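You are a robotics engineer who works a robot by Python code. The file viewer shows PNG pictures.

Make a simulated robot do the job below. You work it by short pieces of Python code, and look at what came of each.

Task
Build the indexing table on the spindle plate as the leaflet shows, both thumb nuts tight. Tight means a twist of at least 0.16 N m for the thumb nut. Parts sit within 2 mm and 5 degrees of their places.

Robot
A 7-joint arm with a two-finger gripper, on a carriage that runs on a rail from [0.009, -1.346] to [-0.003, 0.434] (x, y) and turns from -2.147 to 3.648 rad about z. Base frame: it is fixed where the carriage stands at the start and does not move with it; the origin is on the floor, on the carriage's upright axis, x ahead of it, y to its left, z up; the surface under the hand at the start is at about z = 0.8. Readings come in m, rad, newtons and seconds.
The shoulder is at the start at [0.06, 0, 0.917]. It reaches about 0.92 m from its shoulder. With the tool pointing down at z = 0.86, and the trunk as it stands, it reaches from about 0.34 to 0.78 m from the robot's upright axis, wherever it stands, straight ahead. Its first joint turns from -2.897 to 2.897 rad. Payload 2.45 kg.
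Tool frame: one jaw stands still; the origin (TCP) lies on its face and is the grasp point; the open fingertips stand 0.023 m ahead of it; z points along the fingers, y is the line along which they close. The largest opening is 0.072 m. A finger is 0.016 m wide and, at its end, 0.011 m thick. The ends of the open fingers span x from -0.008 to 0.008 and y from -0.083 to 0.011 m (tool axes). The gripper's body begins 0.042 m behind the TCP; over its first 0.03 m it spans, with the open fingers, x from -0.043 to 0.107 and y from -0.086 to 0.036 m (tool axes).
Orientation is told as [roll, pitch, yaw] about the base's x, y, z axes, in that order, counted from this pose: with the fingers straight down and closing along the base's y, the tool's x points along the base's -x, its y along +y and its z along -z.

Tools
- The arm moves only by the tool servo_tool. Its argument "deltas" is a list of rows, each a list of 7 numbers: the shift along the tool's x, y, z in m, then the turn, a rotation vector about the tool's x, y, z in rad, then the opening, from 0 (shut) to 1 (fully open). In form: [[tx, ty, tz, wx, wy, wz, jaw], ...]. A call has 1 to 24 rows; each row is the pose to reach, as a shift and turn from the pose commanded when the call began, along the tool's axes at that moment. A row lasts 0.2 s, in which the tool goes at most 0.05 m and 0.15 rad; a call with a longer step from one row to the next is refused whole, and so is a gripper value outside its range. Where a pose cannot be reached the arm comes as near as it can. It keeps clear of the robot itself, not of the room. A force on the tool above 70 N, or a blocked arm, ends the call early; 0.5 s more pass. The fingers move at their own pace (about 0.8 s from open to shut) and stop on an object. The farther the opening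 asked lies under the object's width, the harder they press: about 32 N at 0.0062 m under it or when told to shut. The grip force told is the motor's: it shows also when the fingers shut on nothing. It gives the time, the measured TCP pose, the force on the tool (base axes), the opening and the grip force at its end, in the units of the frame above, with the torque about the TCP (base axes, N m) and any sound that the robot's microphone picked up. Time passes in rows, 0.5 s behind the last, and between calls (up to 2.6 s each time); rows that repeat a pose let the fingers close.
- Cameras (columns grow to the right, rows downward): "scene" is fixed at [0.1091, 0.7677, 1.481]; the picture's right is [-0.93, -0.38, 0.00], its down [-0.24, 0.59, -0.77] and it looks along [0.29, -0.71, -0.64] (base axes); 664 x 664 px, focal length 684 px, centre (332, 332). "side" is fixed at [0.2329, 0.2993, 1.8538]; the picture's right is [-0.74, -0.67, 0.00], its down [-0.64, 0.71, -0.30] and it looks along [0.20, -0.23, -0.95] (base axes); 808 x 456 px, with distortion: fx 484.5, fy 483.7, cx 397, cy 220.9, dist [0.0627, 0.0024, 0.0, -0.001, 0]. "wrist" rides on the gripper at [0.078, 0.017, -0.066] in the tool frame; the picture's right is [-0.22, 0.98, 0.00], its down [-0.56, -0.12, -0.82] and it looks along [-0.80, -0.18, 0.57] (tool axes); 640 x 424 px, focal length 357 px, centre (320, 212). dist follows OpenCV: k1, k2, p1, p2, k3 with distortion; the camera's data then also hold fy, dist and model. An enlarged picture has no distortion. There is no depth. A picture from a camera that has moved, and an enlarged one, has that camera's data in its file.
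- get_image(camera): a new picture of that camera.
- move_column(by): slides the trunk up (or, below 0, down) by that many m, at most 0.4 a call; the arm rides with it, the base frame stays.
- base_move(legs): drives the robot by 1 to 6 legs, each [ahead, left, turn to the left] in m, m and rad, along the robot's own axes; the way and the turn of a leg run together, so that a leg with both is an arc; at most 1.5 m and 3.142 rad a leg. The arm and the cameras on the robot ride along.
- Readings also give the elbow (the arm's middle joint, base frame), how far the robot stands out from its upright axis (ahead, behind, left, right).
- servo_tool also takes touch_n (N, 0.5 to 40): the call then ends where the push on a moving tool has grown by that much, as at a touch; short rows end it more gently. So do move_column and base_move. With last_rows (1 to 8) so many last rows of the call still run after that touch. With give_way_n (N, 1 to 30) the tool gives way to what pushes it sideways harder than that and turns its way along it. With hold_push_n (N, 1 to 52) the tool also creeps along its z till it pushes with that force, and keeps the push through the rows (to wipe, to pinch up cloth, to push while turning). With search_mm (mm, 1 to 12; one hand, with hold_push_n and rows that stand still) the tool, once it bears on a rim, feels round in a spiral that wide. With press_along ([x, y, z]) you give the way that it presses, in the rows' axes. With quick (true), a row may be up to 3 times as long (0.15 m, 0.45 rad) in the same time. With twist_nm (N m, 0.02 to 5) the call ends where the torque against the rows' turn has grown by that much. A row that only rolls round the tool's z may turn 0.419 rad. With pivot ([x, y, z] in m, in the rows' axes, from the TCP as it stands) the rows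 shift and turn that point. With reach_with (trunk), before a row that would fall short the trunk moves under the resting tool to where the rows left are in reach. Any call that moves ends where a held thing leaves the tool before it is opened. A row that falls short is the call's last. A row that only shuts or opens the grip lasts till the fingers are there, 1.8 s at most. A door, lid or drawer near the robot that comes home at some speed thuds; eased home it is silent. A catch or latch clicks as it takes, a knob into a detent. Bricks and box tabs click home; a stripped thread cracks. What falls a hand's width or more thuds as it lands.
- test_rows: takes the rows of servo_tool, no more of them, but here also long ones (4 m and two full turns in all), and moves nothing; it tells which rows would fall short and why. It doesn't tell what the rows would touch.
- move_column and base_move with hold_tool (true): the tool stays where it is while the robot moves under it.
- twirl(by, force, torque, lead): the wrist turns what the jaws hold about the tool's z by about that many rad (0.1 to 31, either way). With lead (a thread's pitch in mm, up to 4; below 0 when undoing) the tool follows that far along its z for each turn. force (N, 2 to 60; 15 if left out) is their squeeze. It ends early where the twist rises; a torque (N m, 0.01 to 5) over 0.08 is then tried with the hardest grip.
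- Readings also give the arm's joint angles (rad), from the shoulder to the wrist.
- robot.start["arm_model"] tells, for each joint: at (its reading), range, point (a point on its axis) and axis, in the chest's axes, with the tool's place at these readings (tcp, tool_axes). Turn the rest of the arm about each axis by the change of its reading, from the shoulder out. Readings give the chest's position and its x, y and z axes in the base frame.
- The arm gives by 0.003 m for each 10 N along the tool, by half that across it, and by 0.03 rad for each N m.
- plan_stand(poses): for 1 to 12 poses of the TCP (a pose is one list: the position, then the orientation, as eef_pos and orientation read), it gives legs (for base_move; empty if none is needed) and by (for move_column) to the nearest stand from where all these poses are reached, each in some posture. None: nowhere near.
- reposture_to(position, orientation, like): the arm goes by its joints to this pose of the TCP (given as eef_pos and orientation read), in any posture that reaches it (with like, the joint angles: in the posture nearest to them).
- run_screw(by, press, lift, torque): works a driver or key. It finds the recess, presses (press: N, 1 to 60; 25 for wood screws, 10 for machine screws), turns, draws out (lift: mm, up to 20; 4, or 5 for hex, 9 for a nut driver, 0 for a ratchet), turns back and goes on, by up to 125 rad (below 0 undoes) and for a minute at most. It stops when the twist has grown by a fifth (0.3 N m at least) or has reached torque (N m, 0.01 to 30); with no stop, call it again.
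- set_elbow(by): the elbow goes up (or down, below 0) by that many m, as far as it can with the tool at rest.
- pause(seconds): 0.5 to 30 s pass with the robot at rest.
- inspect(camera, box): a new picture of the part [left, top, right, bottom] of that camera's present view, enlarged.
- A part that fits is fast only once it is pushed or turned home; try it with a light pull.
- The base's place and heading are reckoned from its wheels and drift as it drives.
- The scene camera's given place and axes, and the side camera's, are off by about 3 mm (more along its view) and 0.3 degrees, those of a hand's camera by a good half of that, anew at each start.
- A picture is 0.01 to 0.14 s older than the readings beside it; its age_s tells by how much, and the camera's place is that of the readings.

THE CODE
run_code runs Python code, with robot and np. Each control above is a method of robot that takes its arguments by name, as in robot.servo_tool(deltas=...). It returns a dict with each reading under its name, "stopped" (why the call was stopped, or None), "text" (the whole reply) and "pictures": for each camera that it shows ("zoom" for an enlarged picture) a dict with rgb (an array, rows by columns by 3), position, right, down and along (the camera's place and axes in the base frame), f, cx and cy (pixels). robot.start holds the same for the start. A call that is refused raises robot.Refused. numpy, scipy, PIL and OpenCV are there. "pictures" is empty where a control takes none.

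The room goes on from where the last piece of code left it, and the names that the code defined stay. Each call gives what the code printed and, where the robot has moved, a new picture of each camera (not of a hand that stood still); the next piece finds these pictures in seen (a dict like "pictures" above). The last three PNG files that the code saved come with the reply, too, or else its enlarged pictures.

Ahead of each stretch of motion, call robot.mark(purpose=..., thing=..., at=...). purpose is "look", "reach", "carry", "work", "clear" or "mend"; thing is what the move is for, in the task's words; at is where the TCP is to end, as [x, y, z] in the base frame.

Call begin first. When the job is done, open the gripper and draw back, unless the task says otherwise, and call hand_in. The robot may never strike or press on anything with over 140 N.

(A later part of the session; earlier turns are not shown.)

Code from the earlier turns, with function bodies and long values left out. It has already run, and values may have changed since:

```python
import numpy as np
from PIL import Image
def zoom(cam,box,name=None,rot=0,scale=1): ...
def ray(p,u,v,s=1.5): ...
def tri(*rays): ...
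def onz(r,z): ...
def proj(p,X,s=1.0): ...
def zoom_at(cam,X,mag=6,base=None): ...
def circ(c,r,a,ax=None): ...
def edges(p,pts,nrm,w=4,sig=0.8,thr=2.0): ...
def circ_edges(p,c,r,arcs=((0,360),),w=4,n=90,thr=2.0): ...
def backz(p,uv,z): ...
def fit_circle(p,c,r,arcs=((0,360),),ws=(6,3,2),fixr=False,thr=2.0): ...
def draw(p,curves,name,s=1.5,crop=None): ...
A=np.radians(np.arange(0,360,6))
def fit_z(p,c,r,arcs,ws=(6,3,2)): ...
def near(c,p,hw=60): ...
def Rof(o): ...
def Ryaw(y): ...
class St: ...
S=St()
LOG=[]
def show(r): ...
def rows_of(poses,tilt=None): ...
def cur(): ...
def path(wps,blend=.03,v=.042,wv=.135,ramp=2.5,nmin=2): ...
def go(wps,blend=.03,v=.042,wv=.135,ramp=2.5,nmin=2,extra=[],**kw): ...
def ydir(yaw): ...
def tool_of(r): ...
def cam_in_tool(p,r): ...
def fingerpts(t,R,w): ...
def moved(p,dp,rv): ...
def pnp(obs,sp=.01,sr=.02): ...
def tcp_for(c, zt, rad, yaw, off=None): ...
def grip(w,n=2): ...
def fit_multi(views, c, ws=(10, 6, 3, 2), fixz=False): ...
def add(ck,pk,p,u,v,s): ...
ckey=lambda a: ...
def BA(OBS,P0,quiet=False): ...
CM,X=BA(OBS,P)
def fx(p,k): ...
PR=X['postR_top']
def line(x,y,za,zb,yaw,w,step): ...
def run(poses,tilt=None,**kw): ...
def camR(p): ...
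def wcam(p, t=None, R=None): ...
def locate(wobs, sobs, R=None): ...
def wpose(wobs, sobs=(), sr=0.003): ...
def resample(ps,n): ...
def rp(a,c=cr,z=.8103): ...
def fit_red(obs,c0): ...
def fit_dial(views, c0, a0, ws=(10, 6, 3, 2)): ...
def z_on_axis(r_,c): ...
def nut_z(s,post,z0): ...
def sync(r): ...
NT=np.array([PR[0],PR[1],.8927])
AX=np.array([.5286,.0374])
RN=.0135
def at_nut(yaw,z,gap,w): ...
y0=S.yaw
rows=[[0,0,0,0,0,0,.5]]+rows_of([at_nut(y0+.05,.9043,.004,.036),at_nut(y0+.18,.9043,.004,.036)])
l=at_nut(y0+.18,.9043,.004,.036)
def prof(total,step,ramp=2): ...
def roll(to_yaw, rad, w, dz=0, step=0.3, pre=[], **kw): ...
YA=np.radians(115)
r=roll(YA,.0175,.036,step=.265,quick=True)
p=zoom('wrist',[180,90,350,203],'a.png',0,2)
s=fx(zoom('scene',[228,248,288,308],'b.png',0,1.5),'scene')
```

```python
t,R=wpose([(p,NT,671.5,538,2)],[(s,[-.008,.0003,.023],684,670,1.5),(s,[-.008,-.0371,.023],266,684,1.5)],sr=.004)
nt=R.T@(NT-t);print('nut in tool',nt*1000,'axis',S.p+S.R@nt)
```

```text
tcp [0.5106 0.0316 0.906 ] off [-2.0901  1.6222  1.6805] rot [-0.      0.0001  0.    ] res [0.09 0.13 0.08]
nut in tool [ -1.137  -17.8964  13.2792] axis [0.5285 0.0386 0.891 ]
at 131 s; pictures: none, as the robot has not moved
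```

```python
AX=(S.p+S.R@np.array([-.0010,-.0174,0]))[:2];print(AX)
PITCH=.00125
def turn_rows(to_yaw,rad,w,dz,step,z=None,first=2,ramp=2):
    # rows about a pivot rad behind the fixed jaw: first bring it onto AX and set the opening, then roll
    c=S.p-rad*ydir(S.yaw);sh=S.R.T@(np.r_[AX,S.p[2] if z is None else z]-c);tot=-(to_yaw-S.yaw)
    rows=[[*map(float,sh),0,0,0,w/.072]]*first
    if abs(tot)>1e-6: rows+=[[float(sh[0]),float(sh[1]),float(sh[2]+dz*x/tot),0,0,float(x),w/.072] for x in prof(tot,step,ramp)]
    return rows
def turn(to_yaw,rad,w,follow,step,z=None,first=2,ramp=2,**kw):
    y0=S.yaw;z0=S.p[2] if z is None else z;dz=follow*PITCH*(y0-to_yaw)/(2*np.pi)
    r=robot.servo_tool(deltas=turn_rows(to_yaw,rad,w,dz,step,z,first,ramp),pivot=[0,-rad,.0135],**kw)
    if r['stopped']:
        ks=np.array([r['orientation'][2]+2*np.pi*k for k in(-1,0,1)]);to_yaw=float(ks[np.argmin(abs(ks+r['joint angles'][6]))])
    S.yaw=to_yaw;S.R=Ryaw(to_yaw);S.p=np.r_[AX,z0-follow*PITCH*(y0-to_yaw)/(2*np.pi)]+rad*ydir(to_yaw);S.w=w;S.r=r;show(r)
    lever=-rad*ydir(to_yaw);print('   twist about nut',round(r['moment'][2]-np.cross(lever,r['contact_force'])[2],3));return r
robot.mark(purpose='work',thing='thumb nut',at=at_nut(-YA,.899,0,0)[:3])
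r=turn(-YA,RN,.0235,1,.3,quick=True,twist_nm=.15)
s=fx(zoom('scene',[228,248,288,308],'b.png',0,1.5),'scene')
p=zoom('wrist',[200,70,370,183],'a.png',0,2)
```

```text
[0.5281 0.0383]
t 135.9 stop None | pos [0.5395, 0.0307, 0.9033] ori [0.0, -0.001, -2.013] F [-0.8, -3.6, 0.2] M [0.02, -0.01, 0.04] w 0.0269 g 18.8
   cmd [0.5403 0.0326 0.9035] -2.0071 meas-cmd mm [-0.8 -1.9 -0.2] q [-0.695, 0.607, -0.899, 1.836, 0.255, 1.148, 1.251]
   twist about nut -0.009
at 136 s; pictures: scene, wrist, side, b.png, a.png
```

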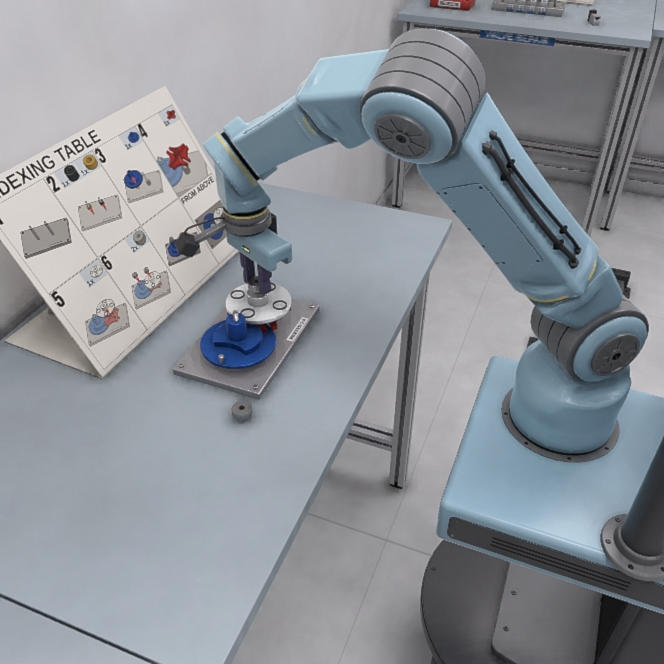

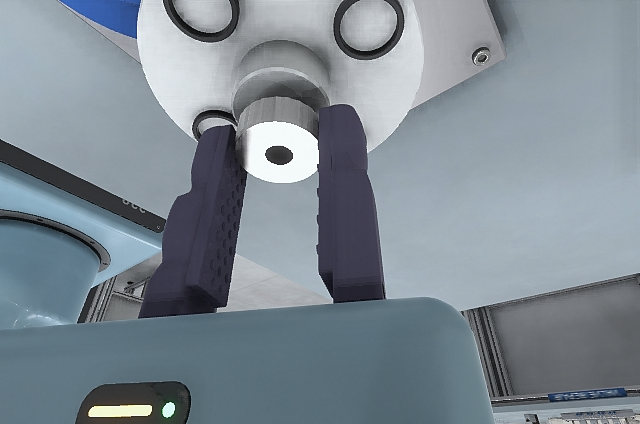

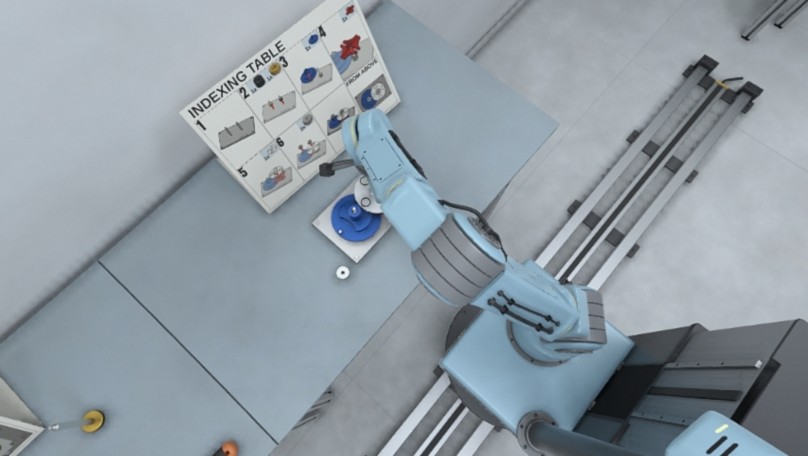

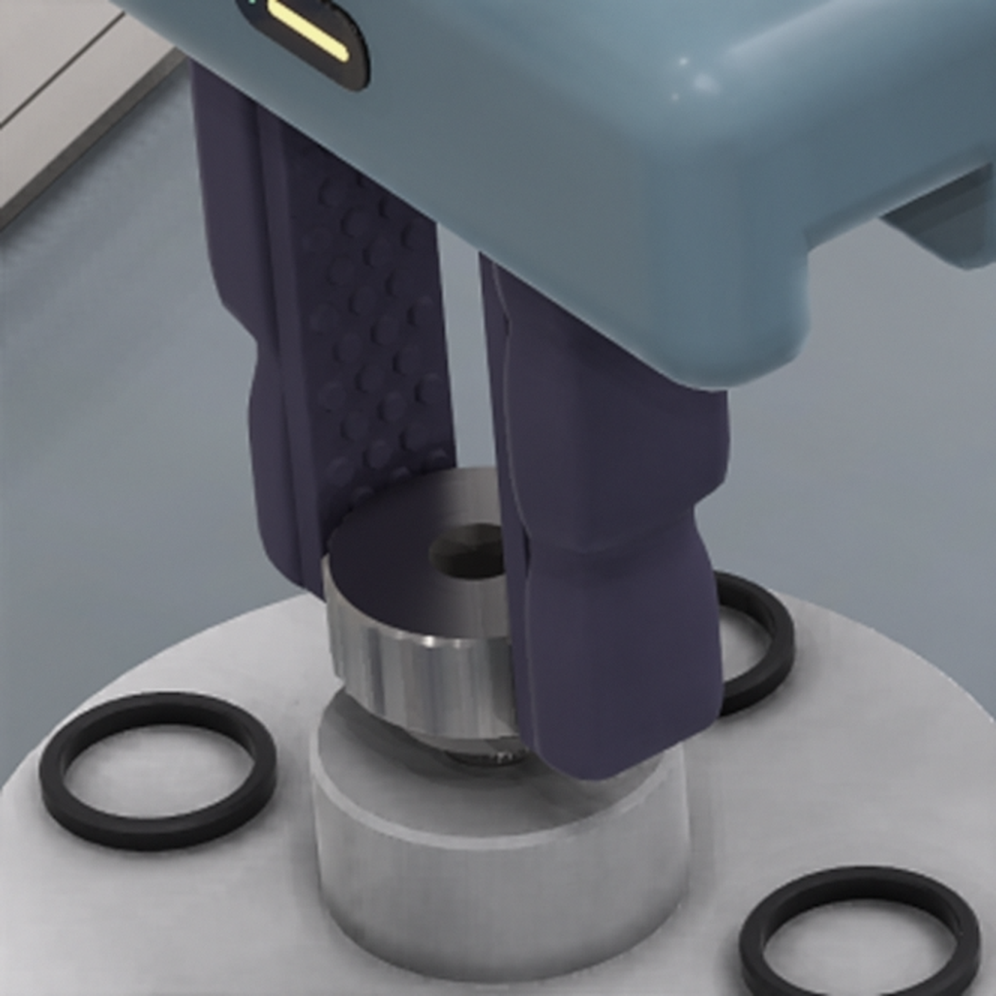

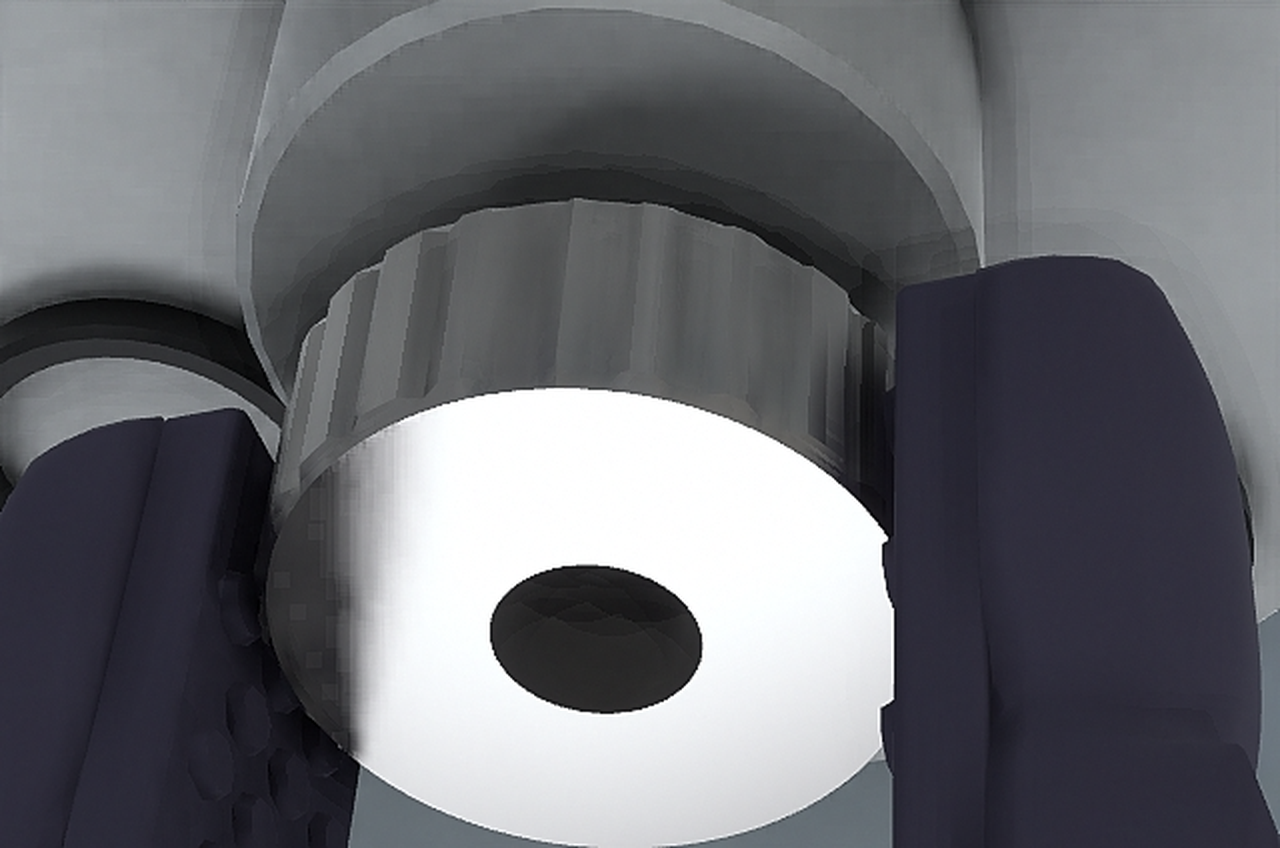

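```python
AX=AX+[0,-.0003];YA=np.radians(122);YZ=np.radians(-108);zn=.8919
def back(w=.036): return turn(YA,RN+.004,w,0,.36,first=1,quick=True)
def height(post,box,z0):
    s=fx(zoom('scene',box),'scene');z=nut_z(s,post,z0);print('   nut top',z);return z[0],s
for i in range(4):
    r=back()
    if r['stopped']: break
    zn,s=height(PR,[228,248,288,308],zn)
    r=turn(YZ,RN,.0235,1,.3,quick=True,twist_nm=.15);zn-=.0008
    if r['stopped']: break
s=fx(zoom('scene',[228,248,288,308],'b.png',0,1.5),'scene')
```

```text
t 139.0 stop None | pos [0.5138, 0.0298, 0.9013] ori [0.001, -0.005, 2.129] F [-0.1, -0.5, 0.1] M [0.0, -0.01, -0.02] w 0.0355 g 0.0
   cmd [0.5132 0.0287 0.9035] 2.1293 meas-cmd mm [ 0.6  1.1 -2.2] q [0.091, 0.401, 0.195, 1.929, -0.356, 0.96, -2.227]
   twist about nut -0.014
   nut top (np.float64(0.8918993775335076), array(0.0001), 3.223829381272369e-05, [33, 120])
t 142.8 stop None | pos [0.5404, 0.0345, 0.9012] ori [0.003, 0.001, -1.893] F [1.0, 2.1, -0.1] M [0.04, -0.02, -0.05] w 0.0271 g 17.7
   cmd [0.5409 0.0338 0.9027] -1.885 meas-cmd mm [-0.5  0.7 -1.5] q [-0.674, 0.593, -0.86, 1.833, 0.236, 1.134, 1.161]
   twist about nut -0.019
t 146.0 stop None | pos [0.5131, 0.0292, 0.9023] ori [-0.008, 0.004, 2.13] F [0.2, 0.1, 0.1] M [0.01, 0.01, -0.03] w 0.036 g 0.1
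   cmd [0.5132 0.0287 0.9027] 2.1293 meas-cmd mm [-0.1  0.5 -0.4] q [0.082, 0.398, 0.19, 1.936, -0.354, 0.942, -2.217]
   twist about nut -0.03
   nut top (np.float64(0.8911041962642237), array(0.0001), 3.492079103051184e-05, [33, 120])
t 149.8 stop None | pos [0.5398, 0.0338, 0.9018] ori [0.003, -0.001, -1.886] F [0.3, 0.6, -0.3] M [0.01, 0.04, -0.01] w 0.0268 g 18.3
   cmd [0.5409 0.0338 0.9019] -1.885 meas-cmd mm [-1.1  0.  -0.1] q [-0.672, 0.593, -0.855, 1.834, 0.234, 1.127, 1.161]
   twist about nut -0.001
t 153.0 stop None | pos [0.5119, 0.0279, 0.9009] ori [0.002, -0.003, 2.125] F [-0.5, -0.4, 0.6] M [-0.02, 0.0, -0.02] w 0.0359 g 0.1
   cmd [0.5132 0.0287 0.9019] 2.1293 meas-cmd mm [-1.3 -0.8 -1. ] q [0.094, 0.401, 0.197, 1.932, -0.356, 0.956, -2.22]
   twist about nut -0.019
   nut top (np.float64(0.8903027756377287), array(0.0001), 3.204612205689409e-05, [33, 120])
t 156.7 stop None | pos [0.5403, 0.0334, 0.9005] ori [0.0, -0.004, -1.892] F [-4.1, -1.6, 3.7] M [-0.01, -0.03, 0.09] w 0.0269 g 18.8
   cmd [0.5409 0.0338 0.9011] -1.885 meas-cmd mm [-0.6 -0.4 -0.6] q [-0.667, 0.595, -0.848, 1.831, 0.225, 1.129, 1.173]
   twist about nut 0.052
t 159.8 stop None | pos [0.5127, 0.0286, 0.9001] ori [0.0, 0.002, 2.13] F [-0.2, -0.1, 0.3] M [0.0, -0.02, -0.03] w 0.0356 g 0.2
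   cmd [0.5132 0.0287 0.9011] 2.1293 meas-cmd mm [-0.5 -0.1 -1. ] q [0.077, 0.403, 0.176, 1.937, -0.346, 0.942, -2.225]
   twist about nut -0.03
   nut top (np.float64(0.8895162765501946), array(0.0001), 3.594325855488592e-05, [33, 120])
t 163.2 stop stopped in row 13: the torque grew by the amount asked; the commanded pose is now the measured one | pos [0.5321, 0.0505, 0.8985] ori [0.002, -0.004, -0.416] F [-0.8, 0.1, -0.6] M [0.01, 0.0, -0.24] w 0.0268 g 17.4
   cmd [0.5335 0.0503 0.9006] -0.416 meas-cmd mm [-1.4  0.2 -2.1] q [-0.426, 0.473, -0.428, 1.861, -0.016, 1.002, 0.023]
   twist about nut -0.23
at 163 s; pictures: scene, wrist, side, b.png
```

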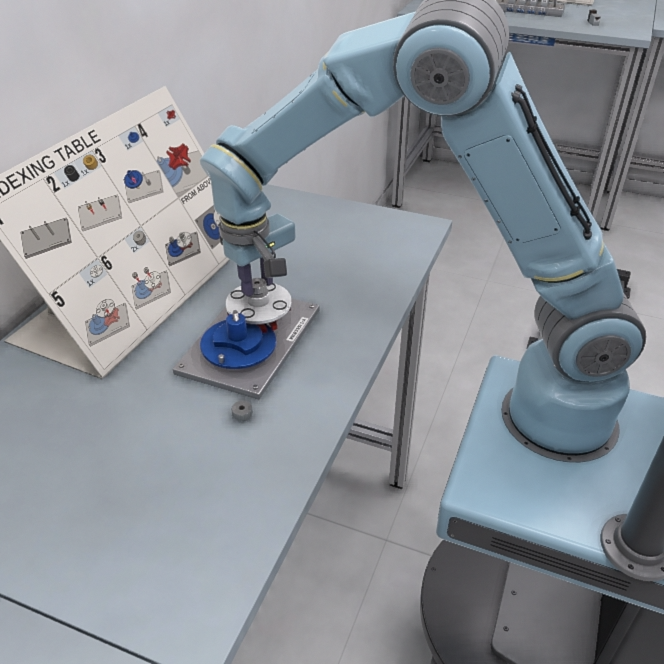

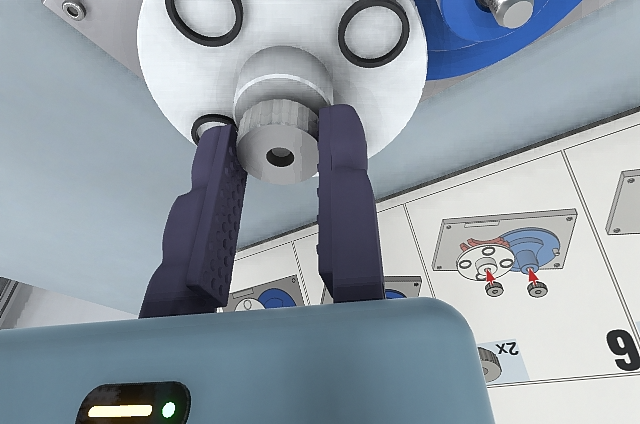

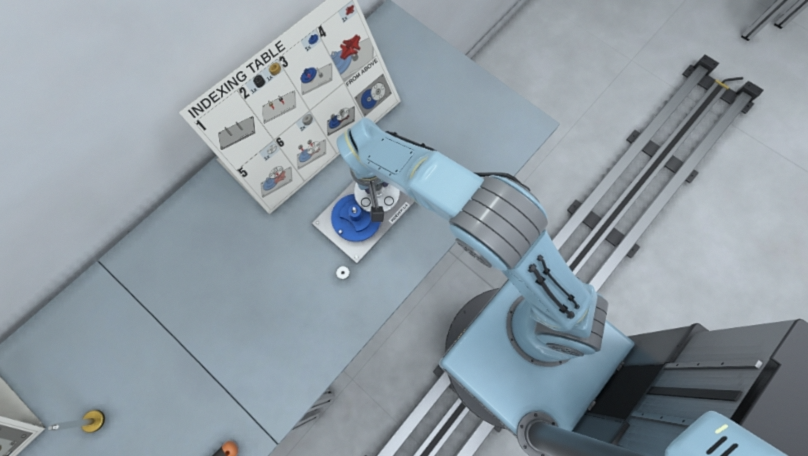

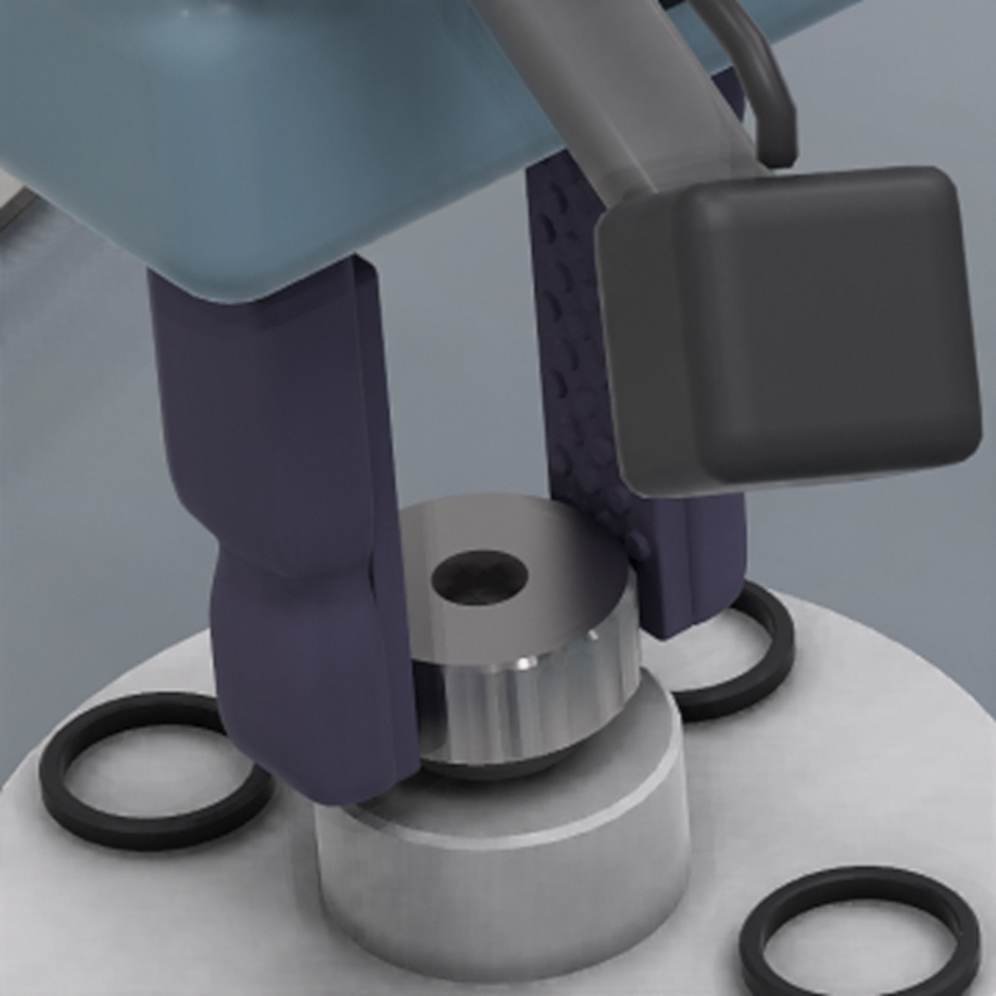

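```python
print(S.r['text'])
keys=set().union(*[set(l[2].keys()) for l in LOG]);print(keys)
print(nut_z(s,PR,.889))
print(fit_z(s,[PR[0],PR[1],.8715],.0165,((70,170),),ws=(8,5,3)))
draw(s,[circ([PR[0],PR[1],.8730],.0095,A),circ([PR[0],PR[1],.8780],.014,A)],'a.png',1.5)
zoom('wrist',[200,70,370,183],'b.png',0,2)
```

```text
time: 163.2
eef_pos: [0.5321, 0.0505, 0.8985]
orientation: [0.002, -0.004, -0.416]
contact_force: [-0.8, 0.1, -0.6]
moment: [0.01, 0.0, -0.24]
gripper_width: 0.0268
grip_force: 17.4
joint angles: [-0.426, 0.473, -0.428, 1.861, -0.016, 1.002, 0.023]
elbow: [0.2631, 0.0738, 1.265]
joints allow a turn about the tool's z of: [4.887, -3.84]
trunk travel left (down, up): [-0.402, 0.188]
robot x, y, heading: [0.0025, -0.002, 0.005]
stands out: [0.59, 0.228, 0.645, 1.557]
chest position: [-0.0002, 0.0, 0.9189]
chest axes: [[1.0, 0.0, 0.0001], [0.0, 1.0, 0.0], [-0.0001, 0.0, 1.0]]
stopped in row 13: the torque grew by the amount asked; the commanded pose is now the measured one
{'time', 'mean force', 'text', 'trunk travel left (down, up)', 'pictures', 'moment', 'orientation', 'contact_force', 'chest position', 'robot x, y, heading', 'gripper_width', 'eef_pos', 'grip_force', 'stopped in row 18', 'stopped in row 14', "joints allow a turn about the tool's z of", 'stopped in row 4', 'stopped in row 19', 'elbow', 'stopped', 'stands out', 'chest axes', 'stopped in row 7', 'joint angles'}
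(np.float64(0.8890083084152626), array(0.0001), 2.7360051813337186e-05, [25, 120])
(np.float64(0.8708537774737842), 5.4933790708228125e-05, 25)
at 163 s; pictures: a.png, b.png
```

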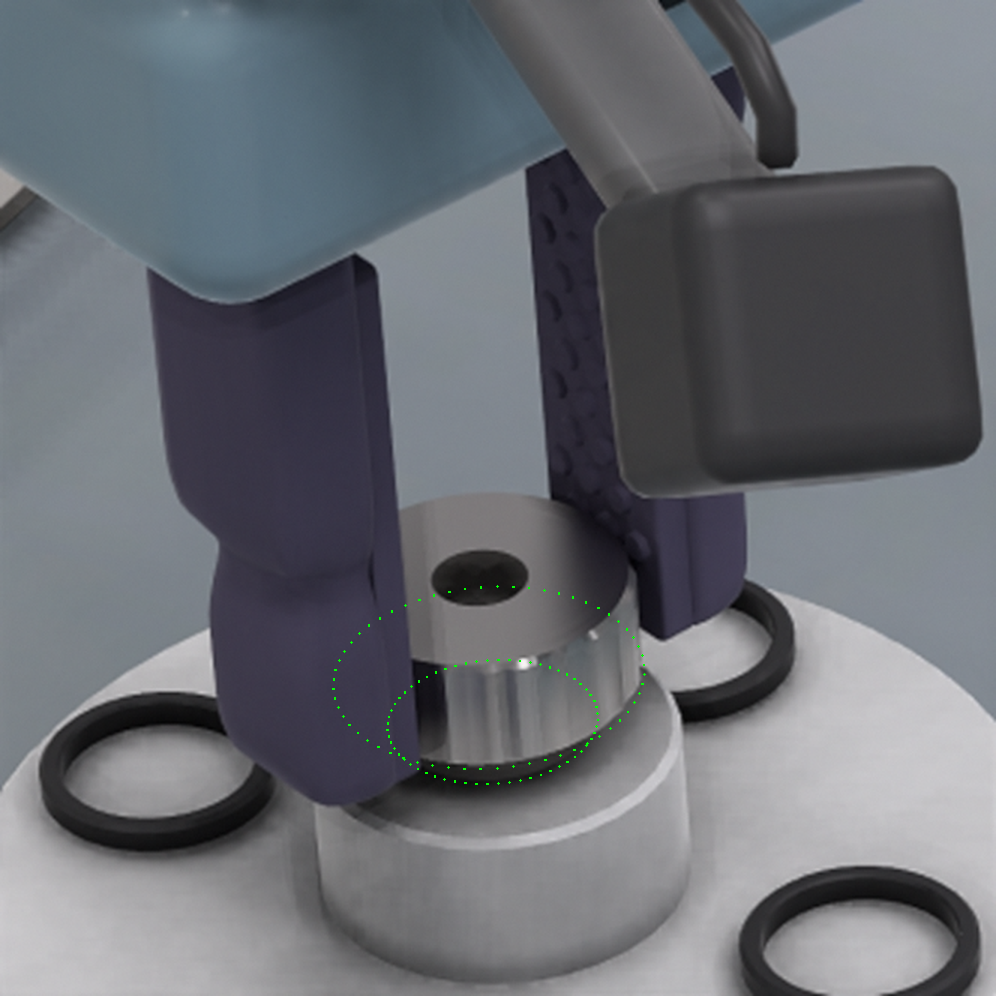

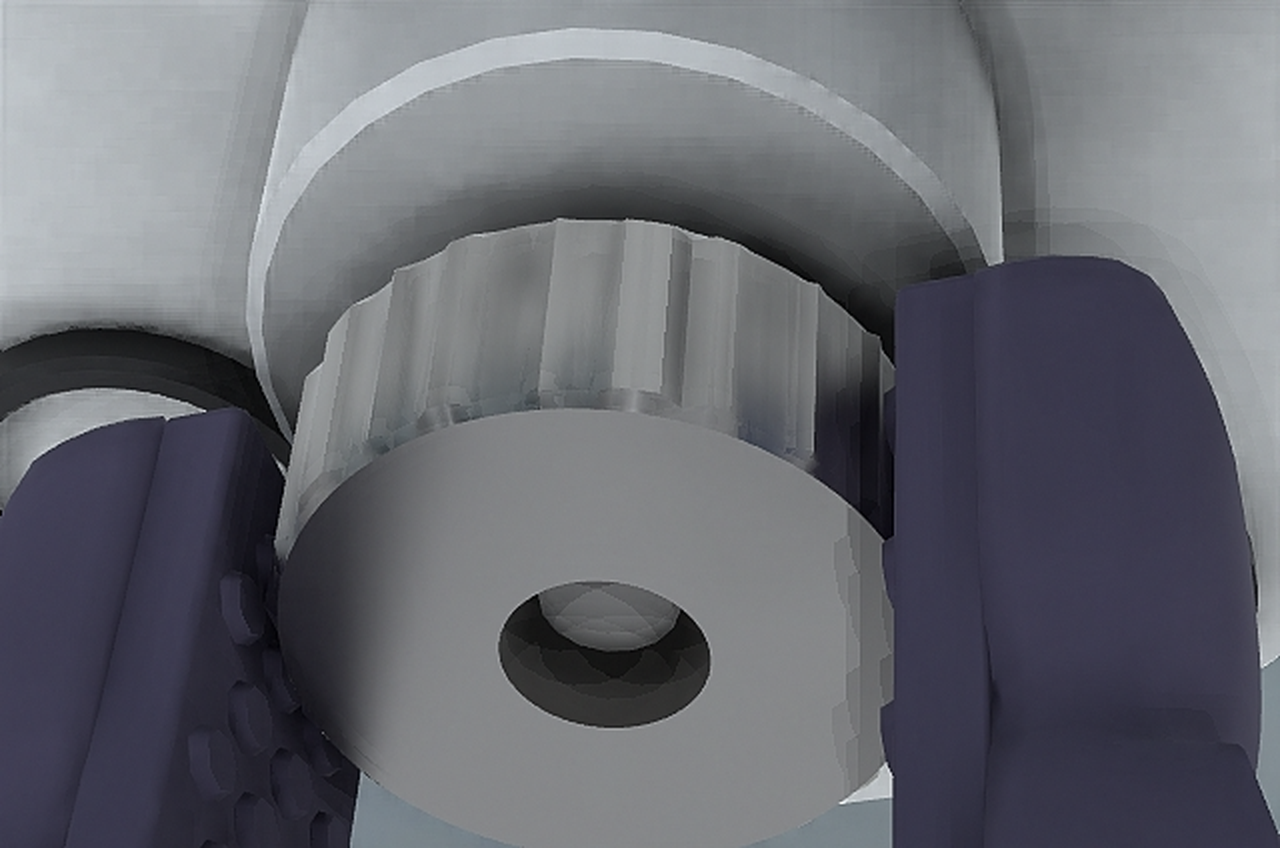

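```python
def twist(r): return r['moment'][2]-np.cross(-RN*ydir(r['orientation'][2]),r['contact_force'])[2]
def nudge(a,w):
    rows=[[0,0,0,0,0,a*f,w/.072] for f in(.5,1,1,1)]
    c=S.p-RN*ydir(S.yaw);r=robot.servo_tool(deltas=rows,pivot=[0,-RN,.0135]);S.yaw-=a;S.R=Ryaw(S.yaw);S.p=c+RN*ydir(S.yaw);S.w=w;S.r=r
    print(r['time'],r['stopped'],'yaw',r['orientation'][2],'F',r['contact_force'],'M',r['moment'],'twist',round(twist(r),3),'g',r['grip_force'],[l for l in r['text'].split('\n') if 'mean' in l or 'sound' in l or 'heard' in l]);return r
S.p=np.array(S.r['eef_pos'],float)
r=nudge(.02,.0235)
```

```text
164.1 None yaw -0.423 F [-1.2, 0.8, 0.1] M [0.01, -0.04, 0.12] twist 0.139 g 17.8 ['mean force: [0.26, 0.07, 0.22]']
at 164 s; pictures: scene, wrist, side
```

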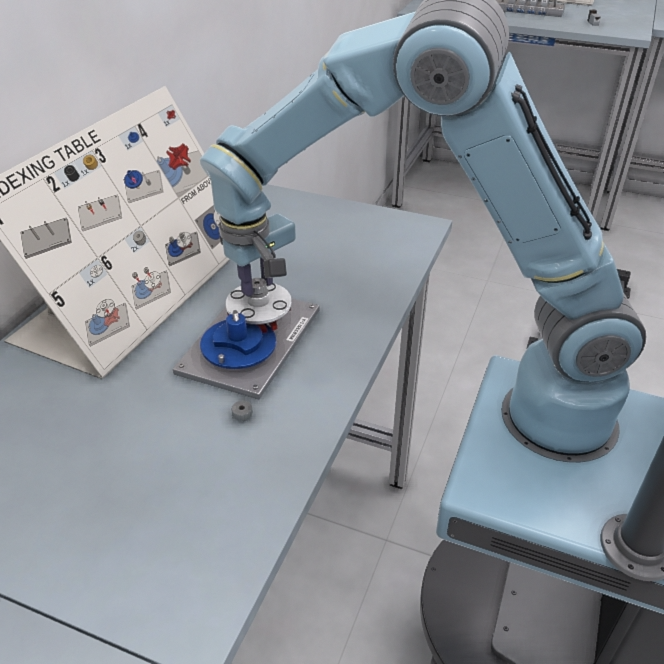

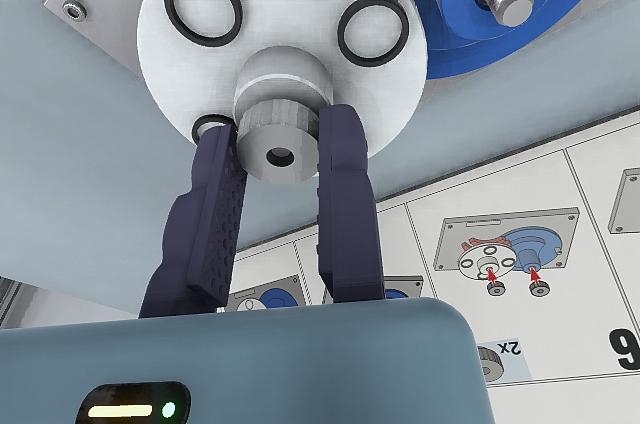

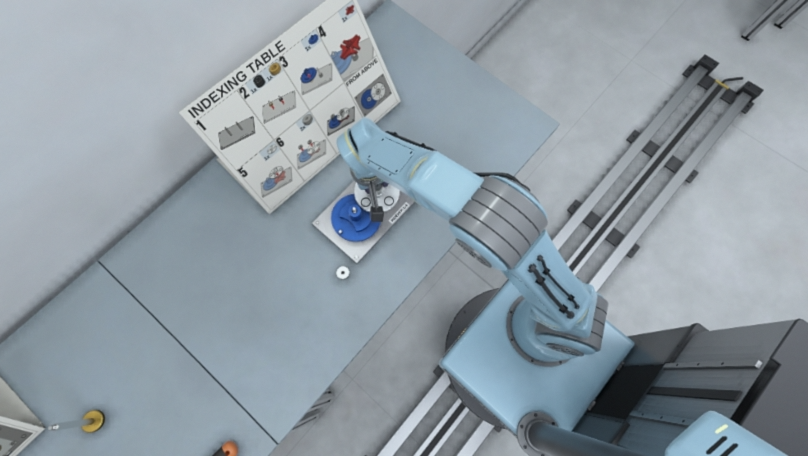

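```python
r=nudge(.012,.0235)
```

```text
165.0 None yaw -0.436 F [-0.3, 0.0, 0.6] M [0.0, -0.01, 0.17] twist 0.174 g 18.1 ['mean force: [0.37, 0.25, 0.27]']
at 165 s; pictures: scene, wrist, side
```

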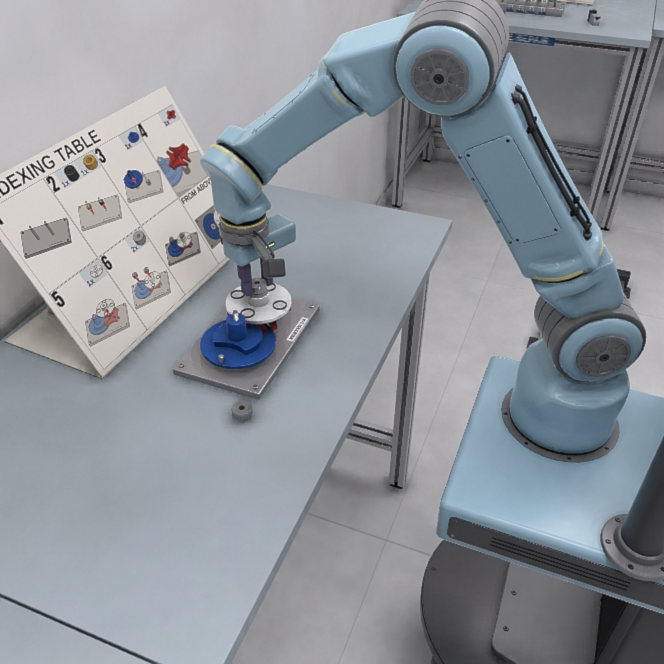

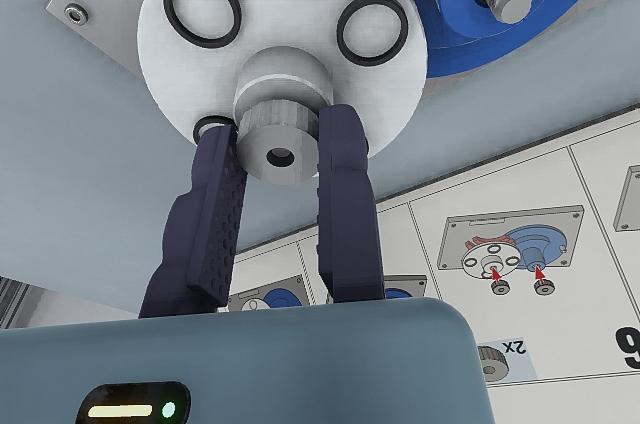

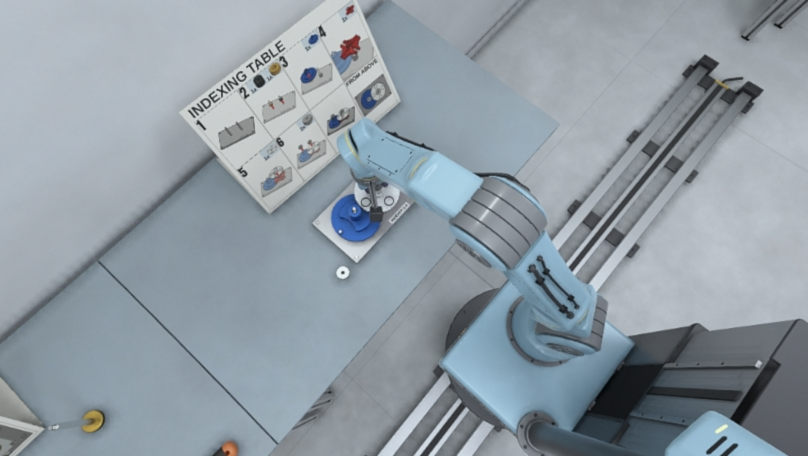

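```python
pa=zoom('wrist',[230,90,330,156]);sa=zoom('scene',[243,275,273,305])
rows=[[0,0,0,0,0,0,.018/.072]]+[[0,0,0,0,0,a,.018/.072] for a in(.015,.03,.045,.06,.06,.06)]
c=S.p-RN*ydir(S.yaw);r=robot.servo_tool(deltas=rows,pivot=[0,-RN,.0135],twist_nm=.14);print(r['text'])
S.yaw=r['orientation'][2] if r['stopped'] else S.yaw-.06;S.R=Ryaw(S.yaw);S.p=c+RN*ydir(S.yaw);S.w=.018;S.r=r;print(twist(r))
pb=zoom('wrist',[230,90,330,156]);sb=zoom('scene',[243,275,273,305])
Image.fromarray(np.vstack([pa['rgb'],pb['rgb']])).save('a.png');Image.fromarray(np.hstack([sa['rgb'],sb['rgb']])).save('b.png')
```

```text
time: 167.0
eef_pos: [0.533, 0.0503, 0.8983]
orientation: [0.001, -0.004, -0.49]
contact_force: [0.9, -0.6, 0.3]
mean force: [0.65, -1.05, -0.24]
moment: [0.02, -0.04, 0.24]
gripper_width: 0.0267
grip_force: 31.5
joint angles: [-0.438, 0.476, -0.445, 1.861, -0.007, 1.004, 0.086]
elbow: [0.2659, 0.0752, 1.2628]
joints allow a turn about the tool's z of: [4.712, -4.014]
trunk travel left (down, up): [-0.402, 0.188]
robot x, y, heading: [0.0025, -0.002, 0.005]
stands out: [0.591, 0.228, 0.645, 1.557]
chest position: [-0.0002, 0.0, 0.9189]
chest axes: [[1.0, 0.0, -0.0001], [0.0, 1.0, 0.0], [0.0001, 0.0, 1.0]]
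0.22546758607370063
at 167 s; pictures: scene, wrist, side, a.png, b.png
```

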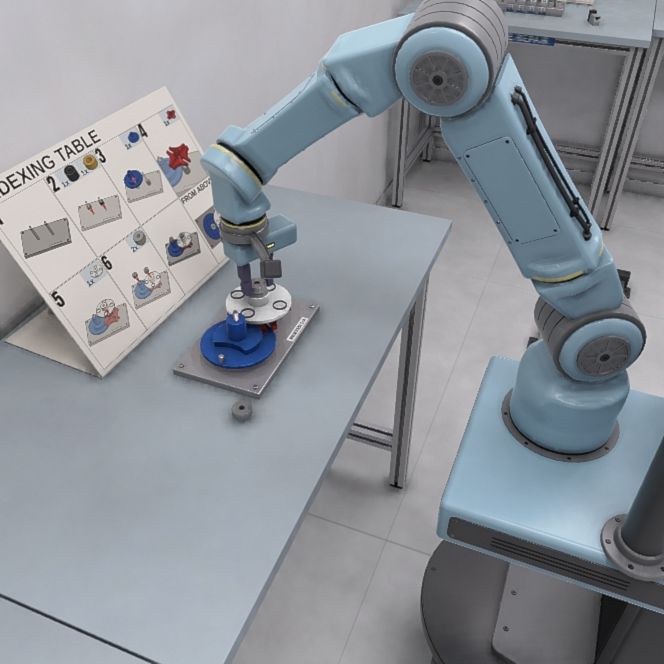

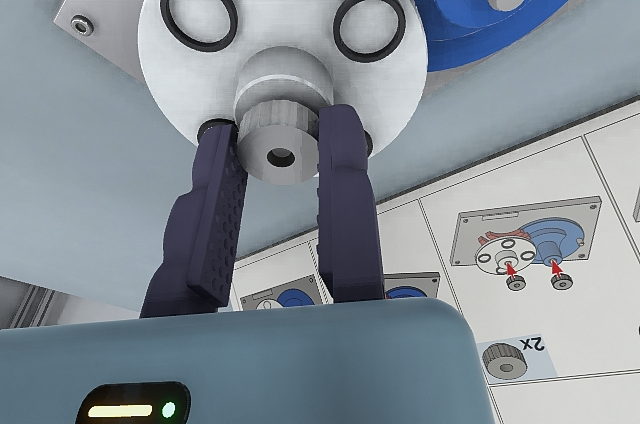

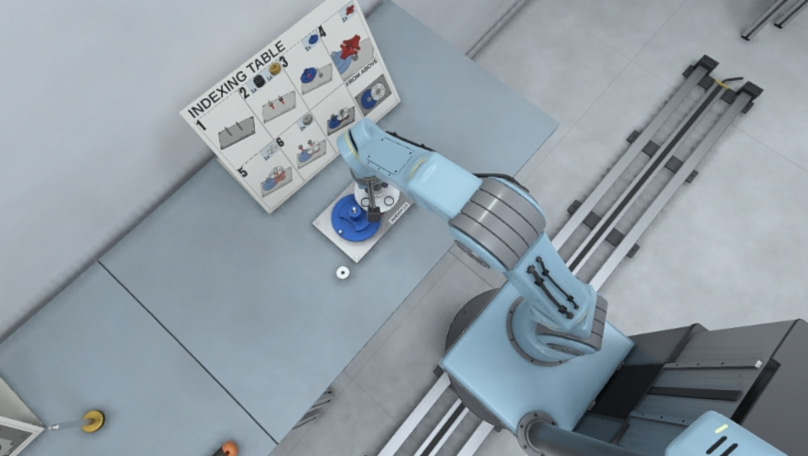

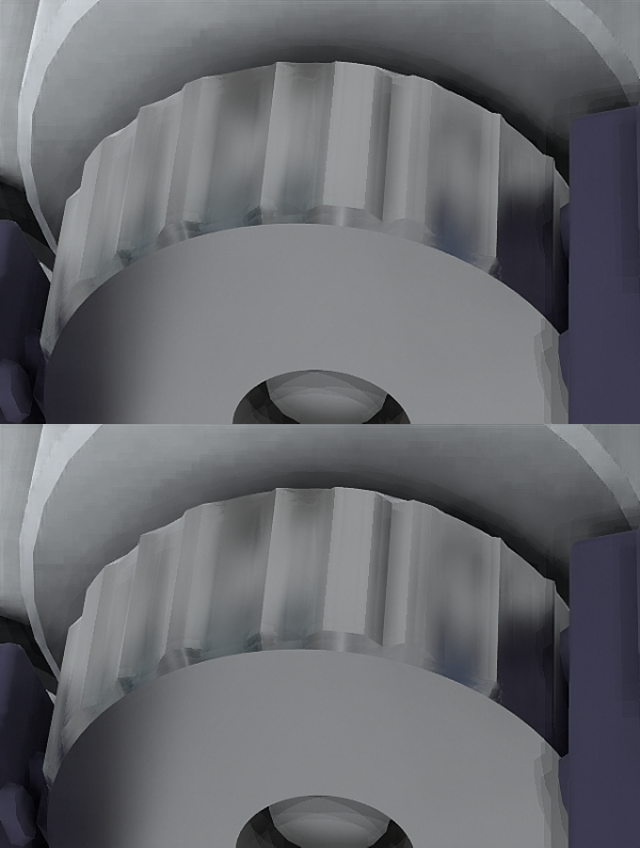

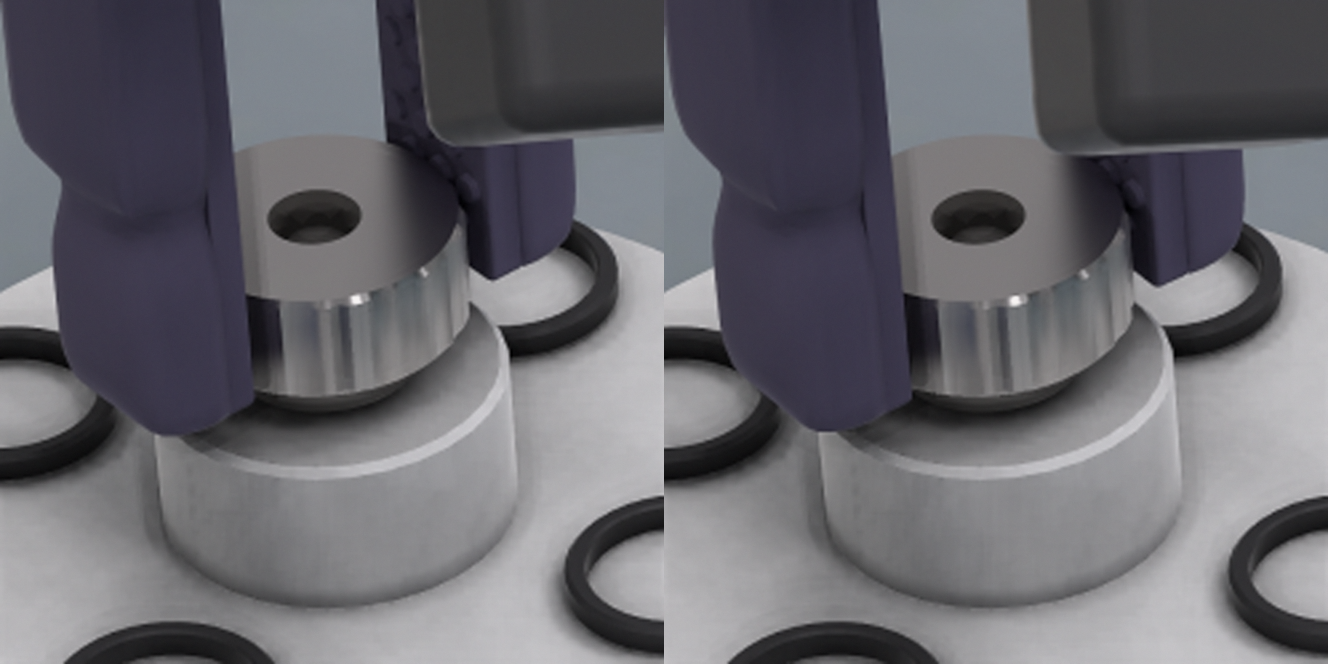

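```python
S.p=np.array(S.r['eef_pos'],float);x,y,z=S.p;yw=S.yaw;yd=ydir(yw)
robot.mark(purpose='clear',thing='thumb nut',at=[x,y,.93])
r=run([[x,y,z,yw,.038],[*(S.p+.003*yd+[0,0,.003]),yw,.038]]+[[*(S.p+.003*yd+[0,0,d_]),yw,.038] for d_ in(.014,.03)])
YN=np.radians(80)
g=tcp_for(X['nut1'],.8188+.012,.014+.004,YN,off=np.array([-.002,.0025,.003]));print(g)
robot.mark(purpose='reach',thing='thumb nut',at=[g[0],g[1],.829])
r=go([[x-.004,y+.012,.945,yw+.15,.04],[g[0]+.003,g[1]-.004,.925,YN-.04,.042],[*g,YN,.042]],blend=.03,wv=.145)
p=zoom('wrist',[200,50,370,163],'a.png',0,2)
s=fx(zoom('scene',[208,362,273,427],'b.png',0,1.5),'scene')
```

```text
t 168.5 stop None | pos [0.5356, 0.0531, 0.9294] ori [0.0, -0.006, -0.498] F [0.5, 0.8, -0.2] M [0.0, -0.02, -0.02] w 0.0376 g 0.0
   cmd [0.5345 0.0529 0.9283] -0.508 meas-cmd mm [1.1 0.2 1.1] q [-0.454, 0.442, -0.459, 1.81, -0.065, 1.1, 0.094]
[0.4475 0.2196 0.8508]
rows 17
t 172.4 stop None | pos [0.4471, 0.2169, 0.8504] ori [-0.001, 0.003, 1.402] F [0.6, -0.1, 1.0] M [0.0, -0.03, 0.0] w 0.0416 g 0.0
   cmd [0.4475 0.2196 0.8508] 1.3963 meas-cmd mm [-0.4 -2.7 -0.4] q [-0.499, 0.461, 0.017, 2.019, -0.216, 0.768, -1.075]
at 172 s; pictures: scene, wrist, side, a.png, b.png
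```

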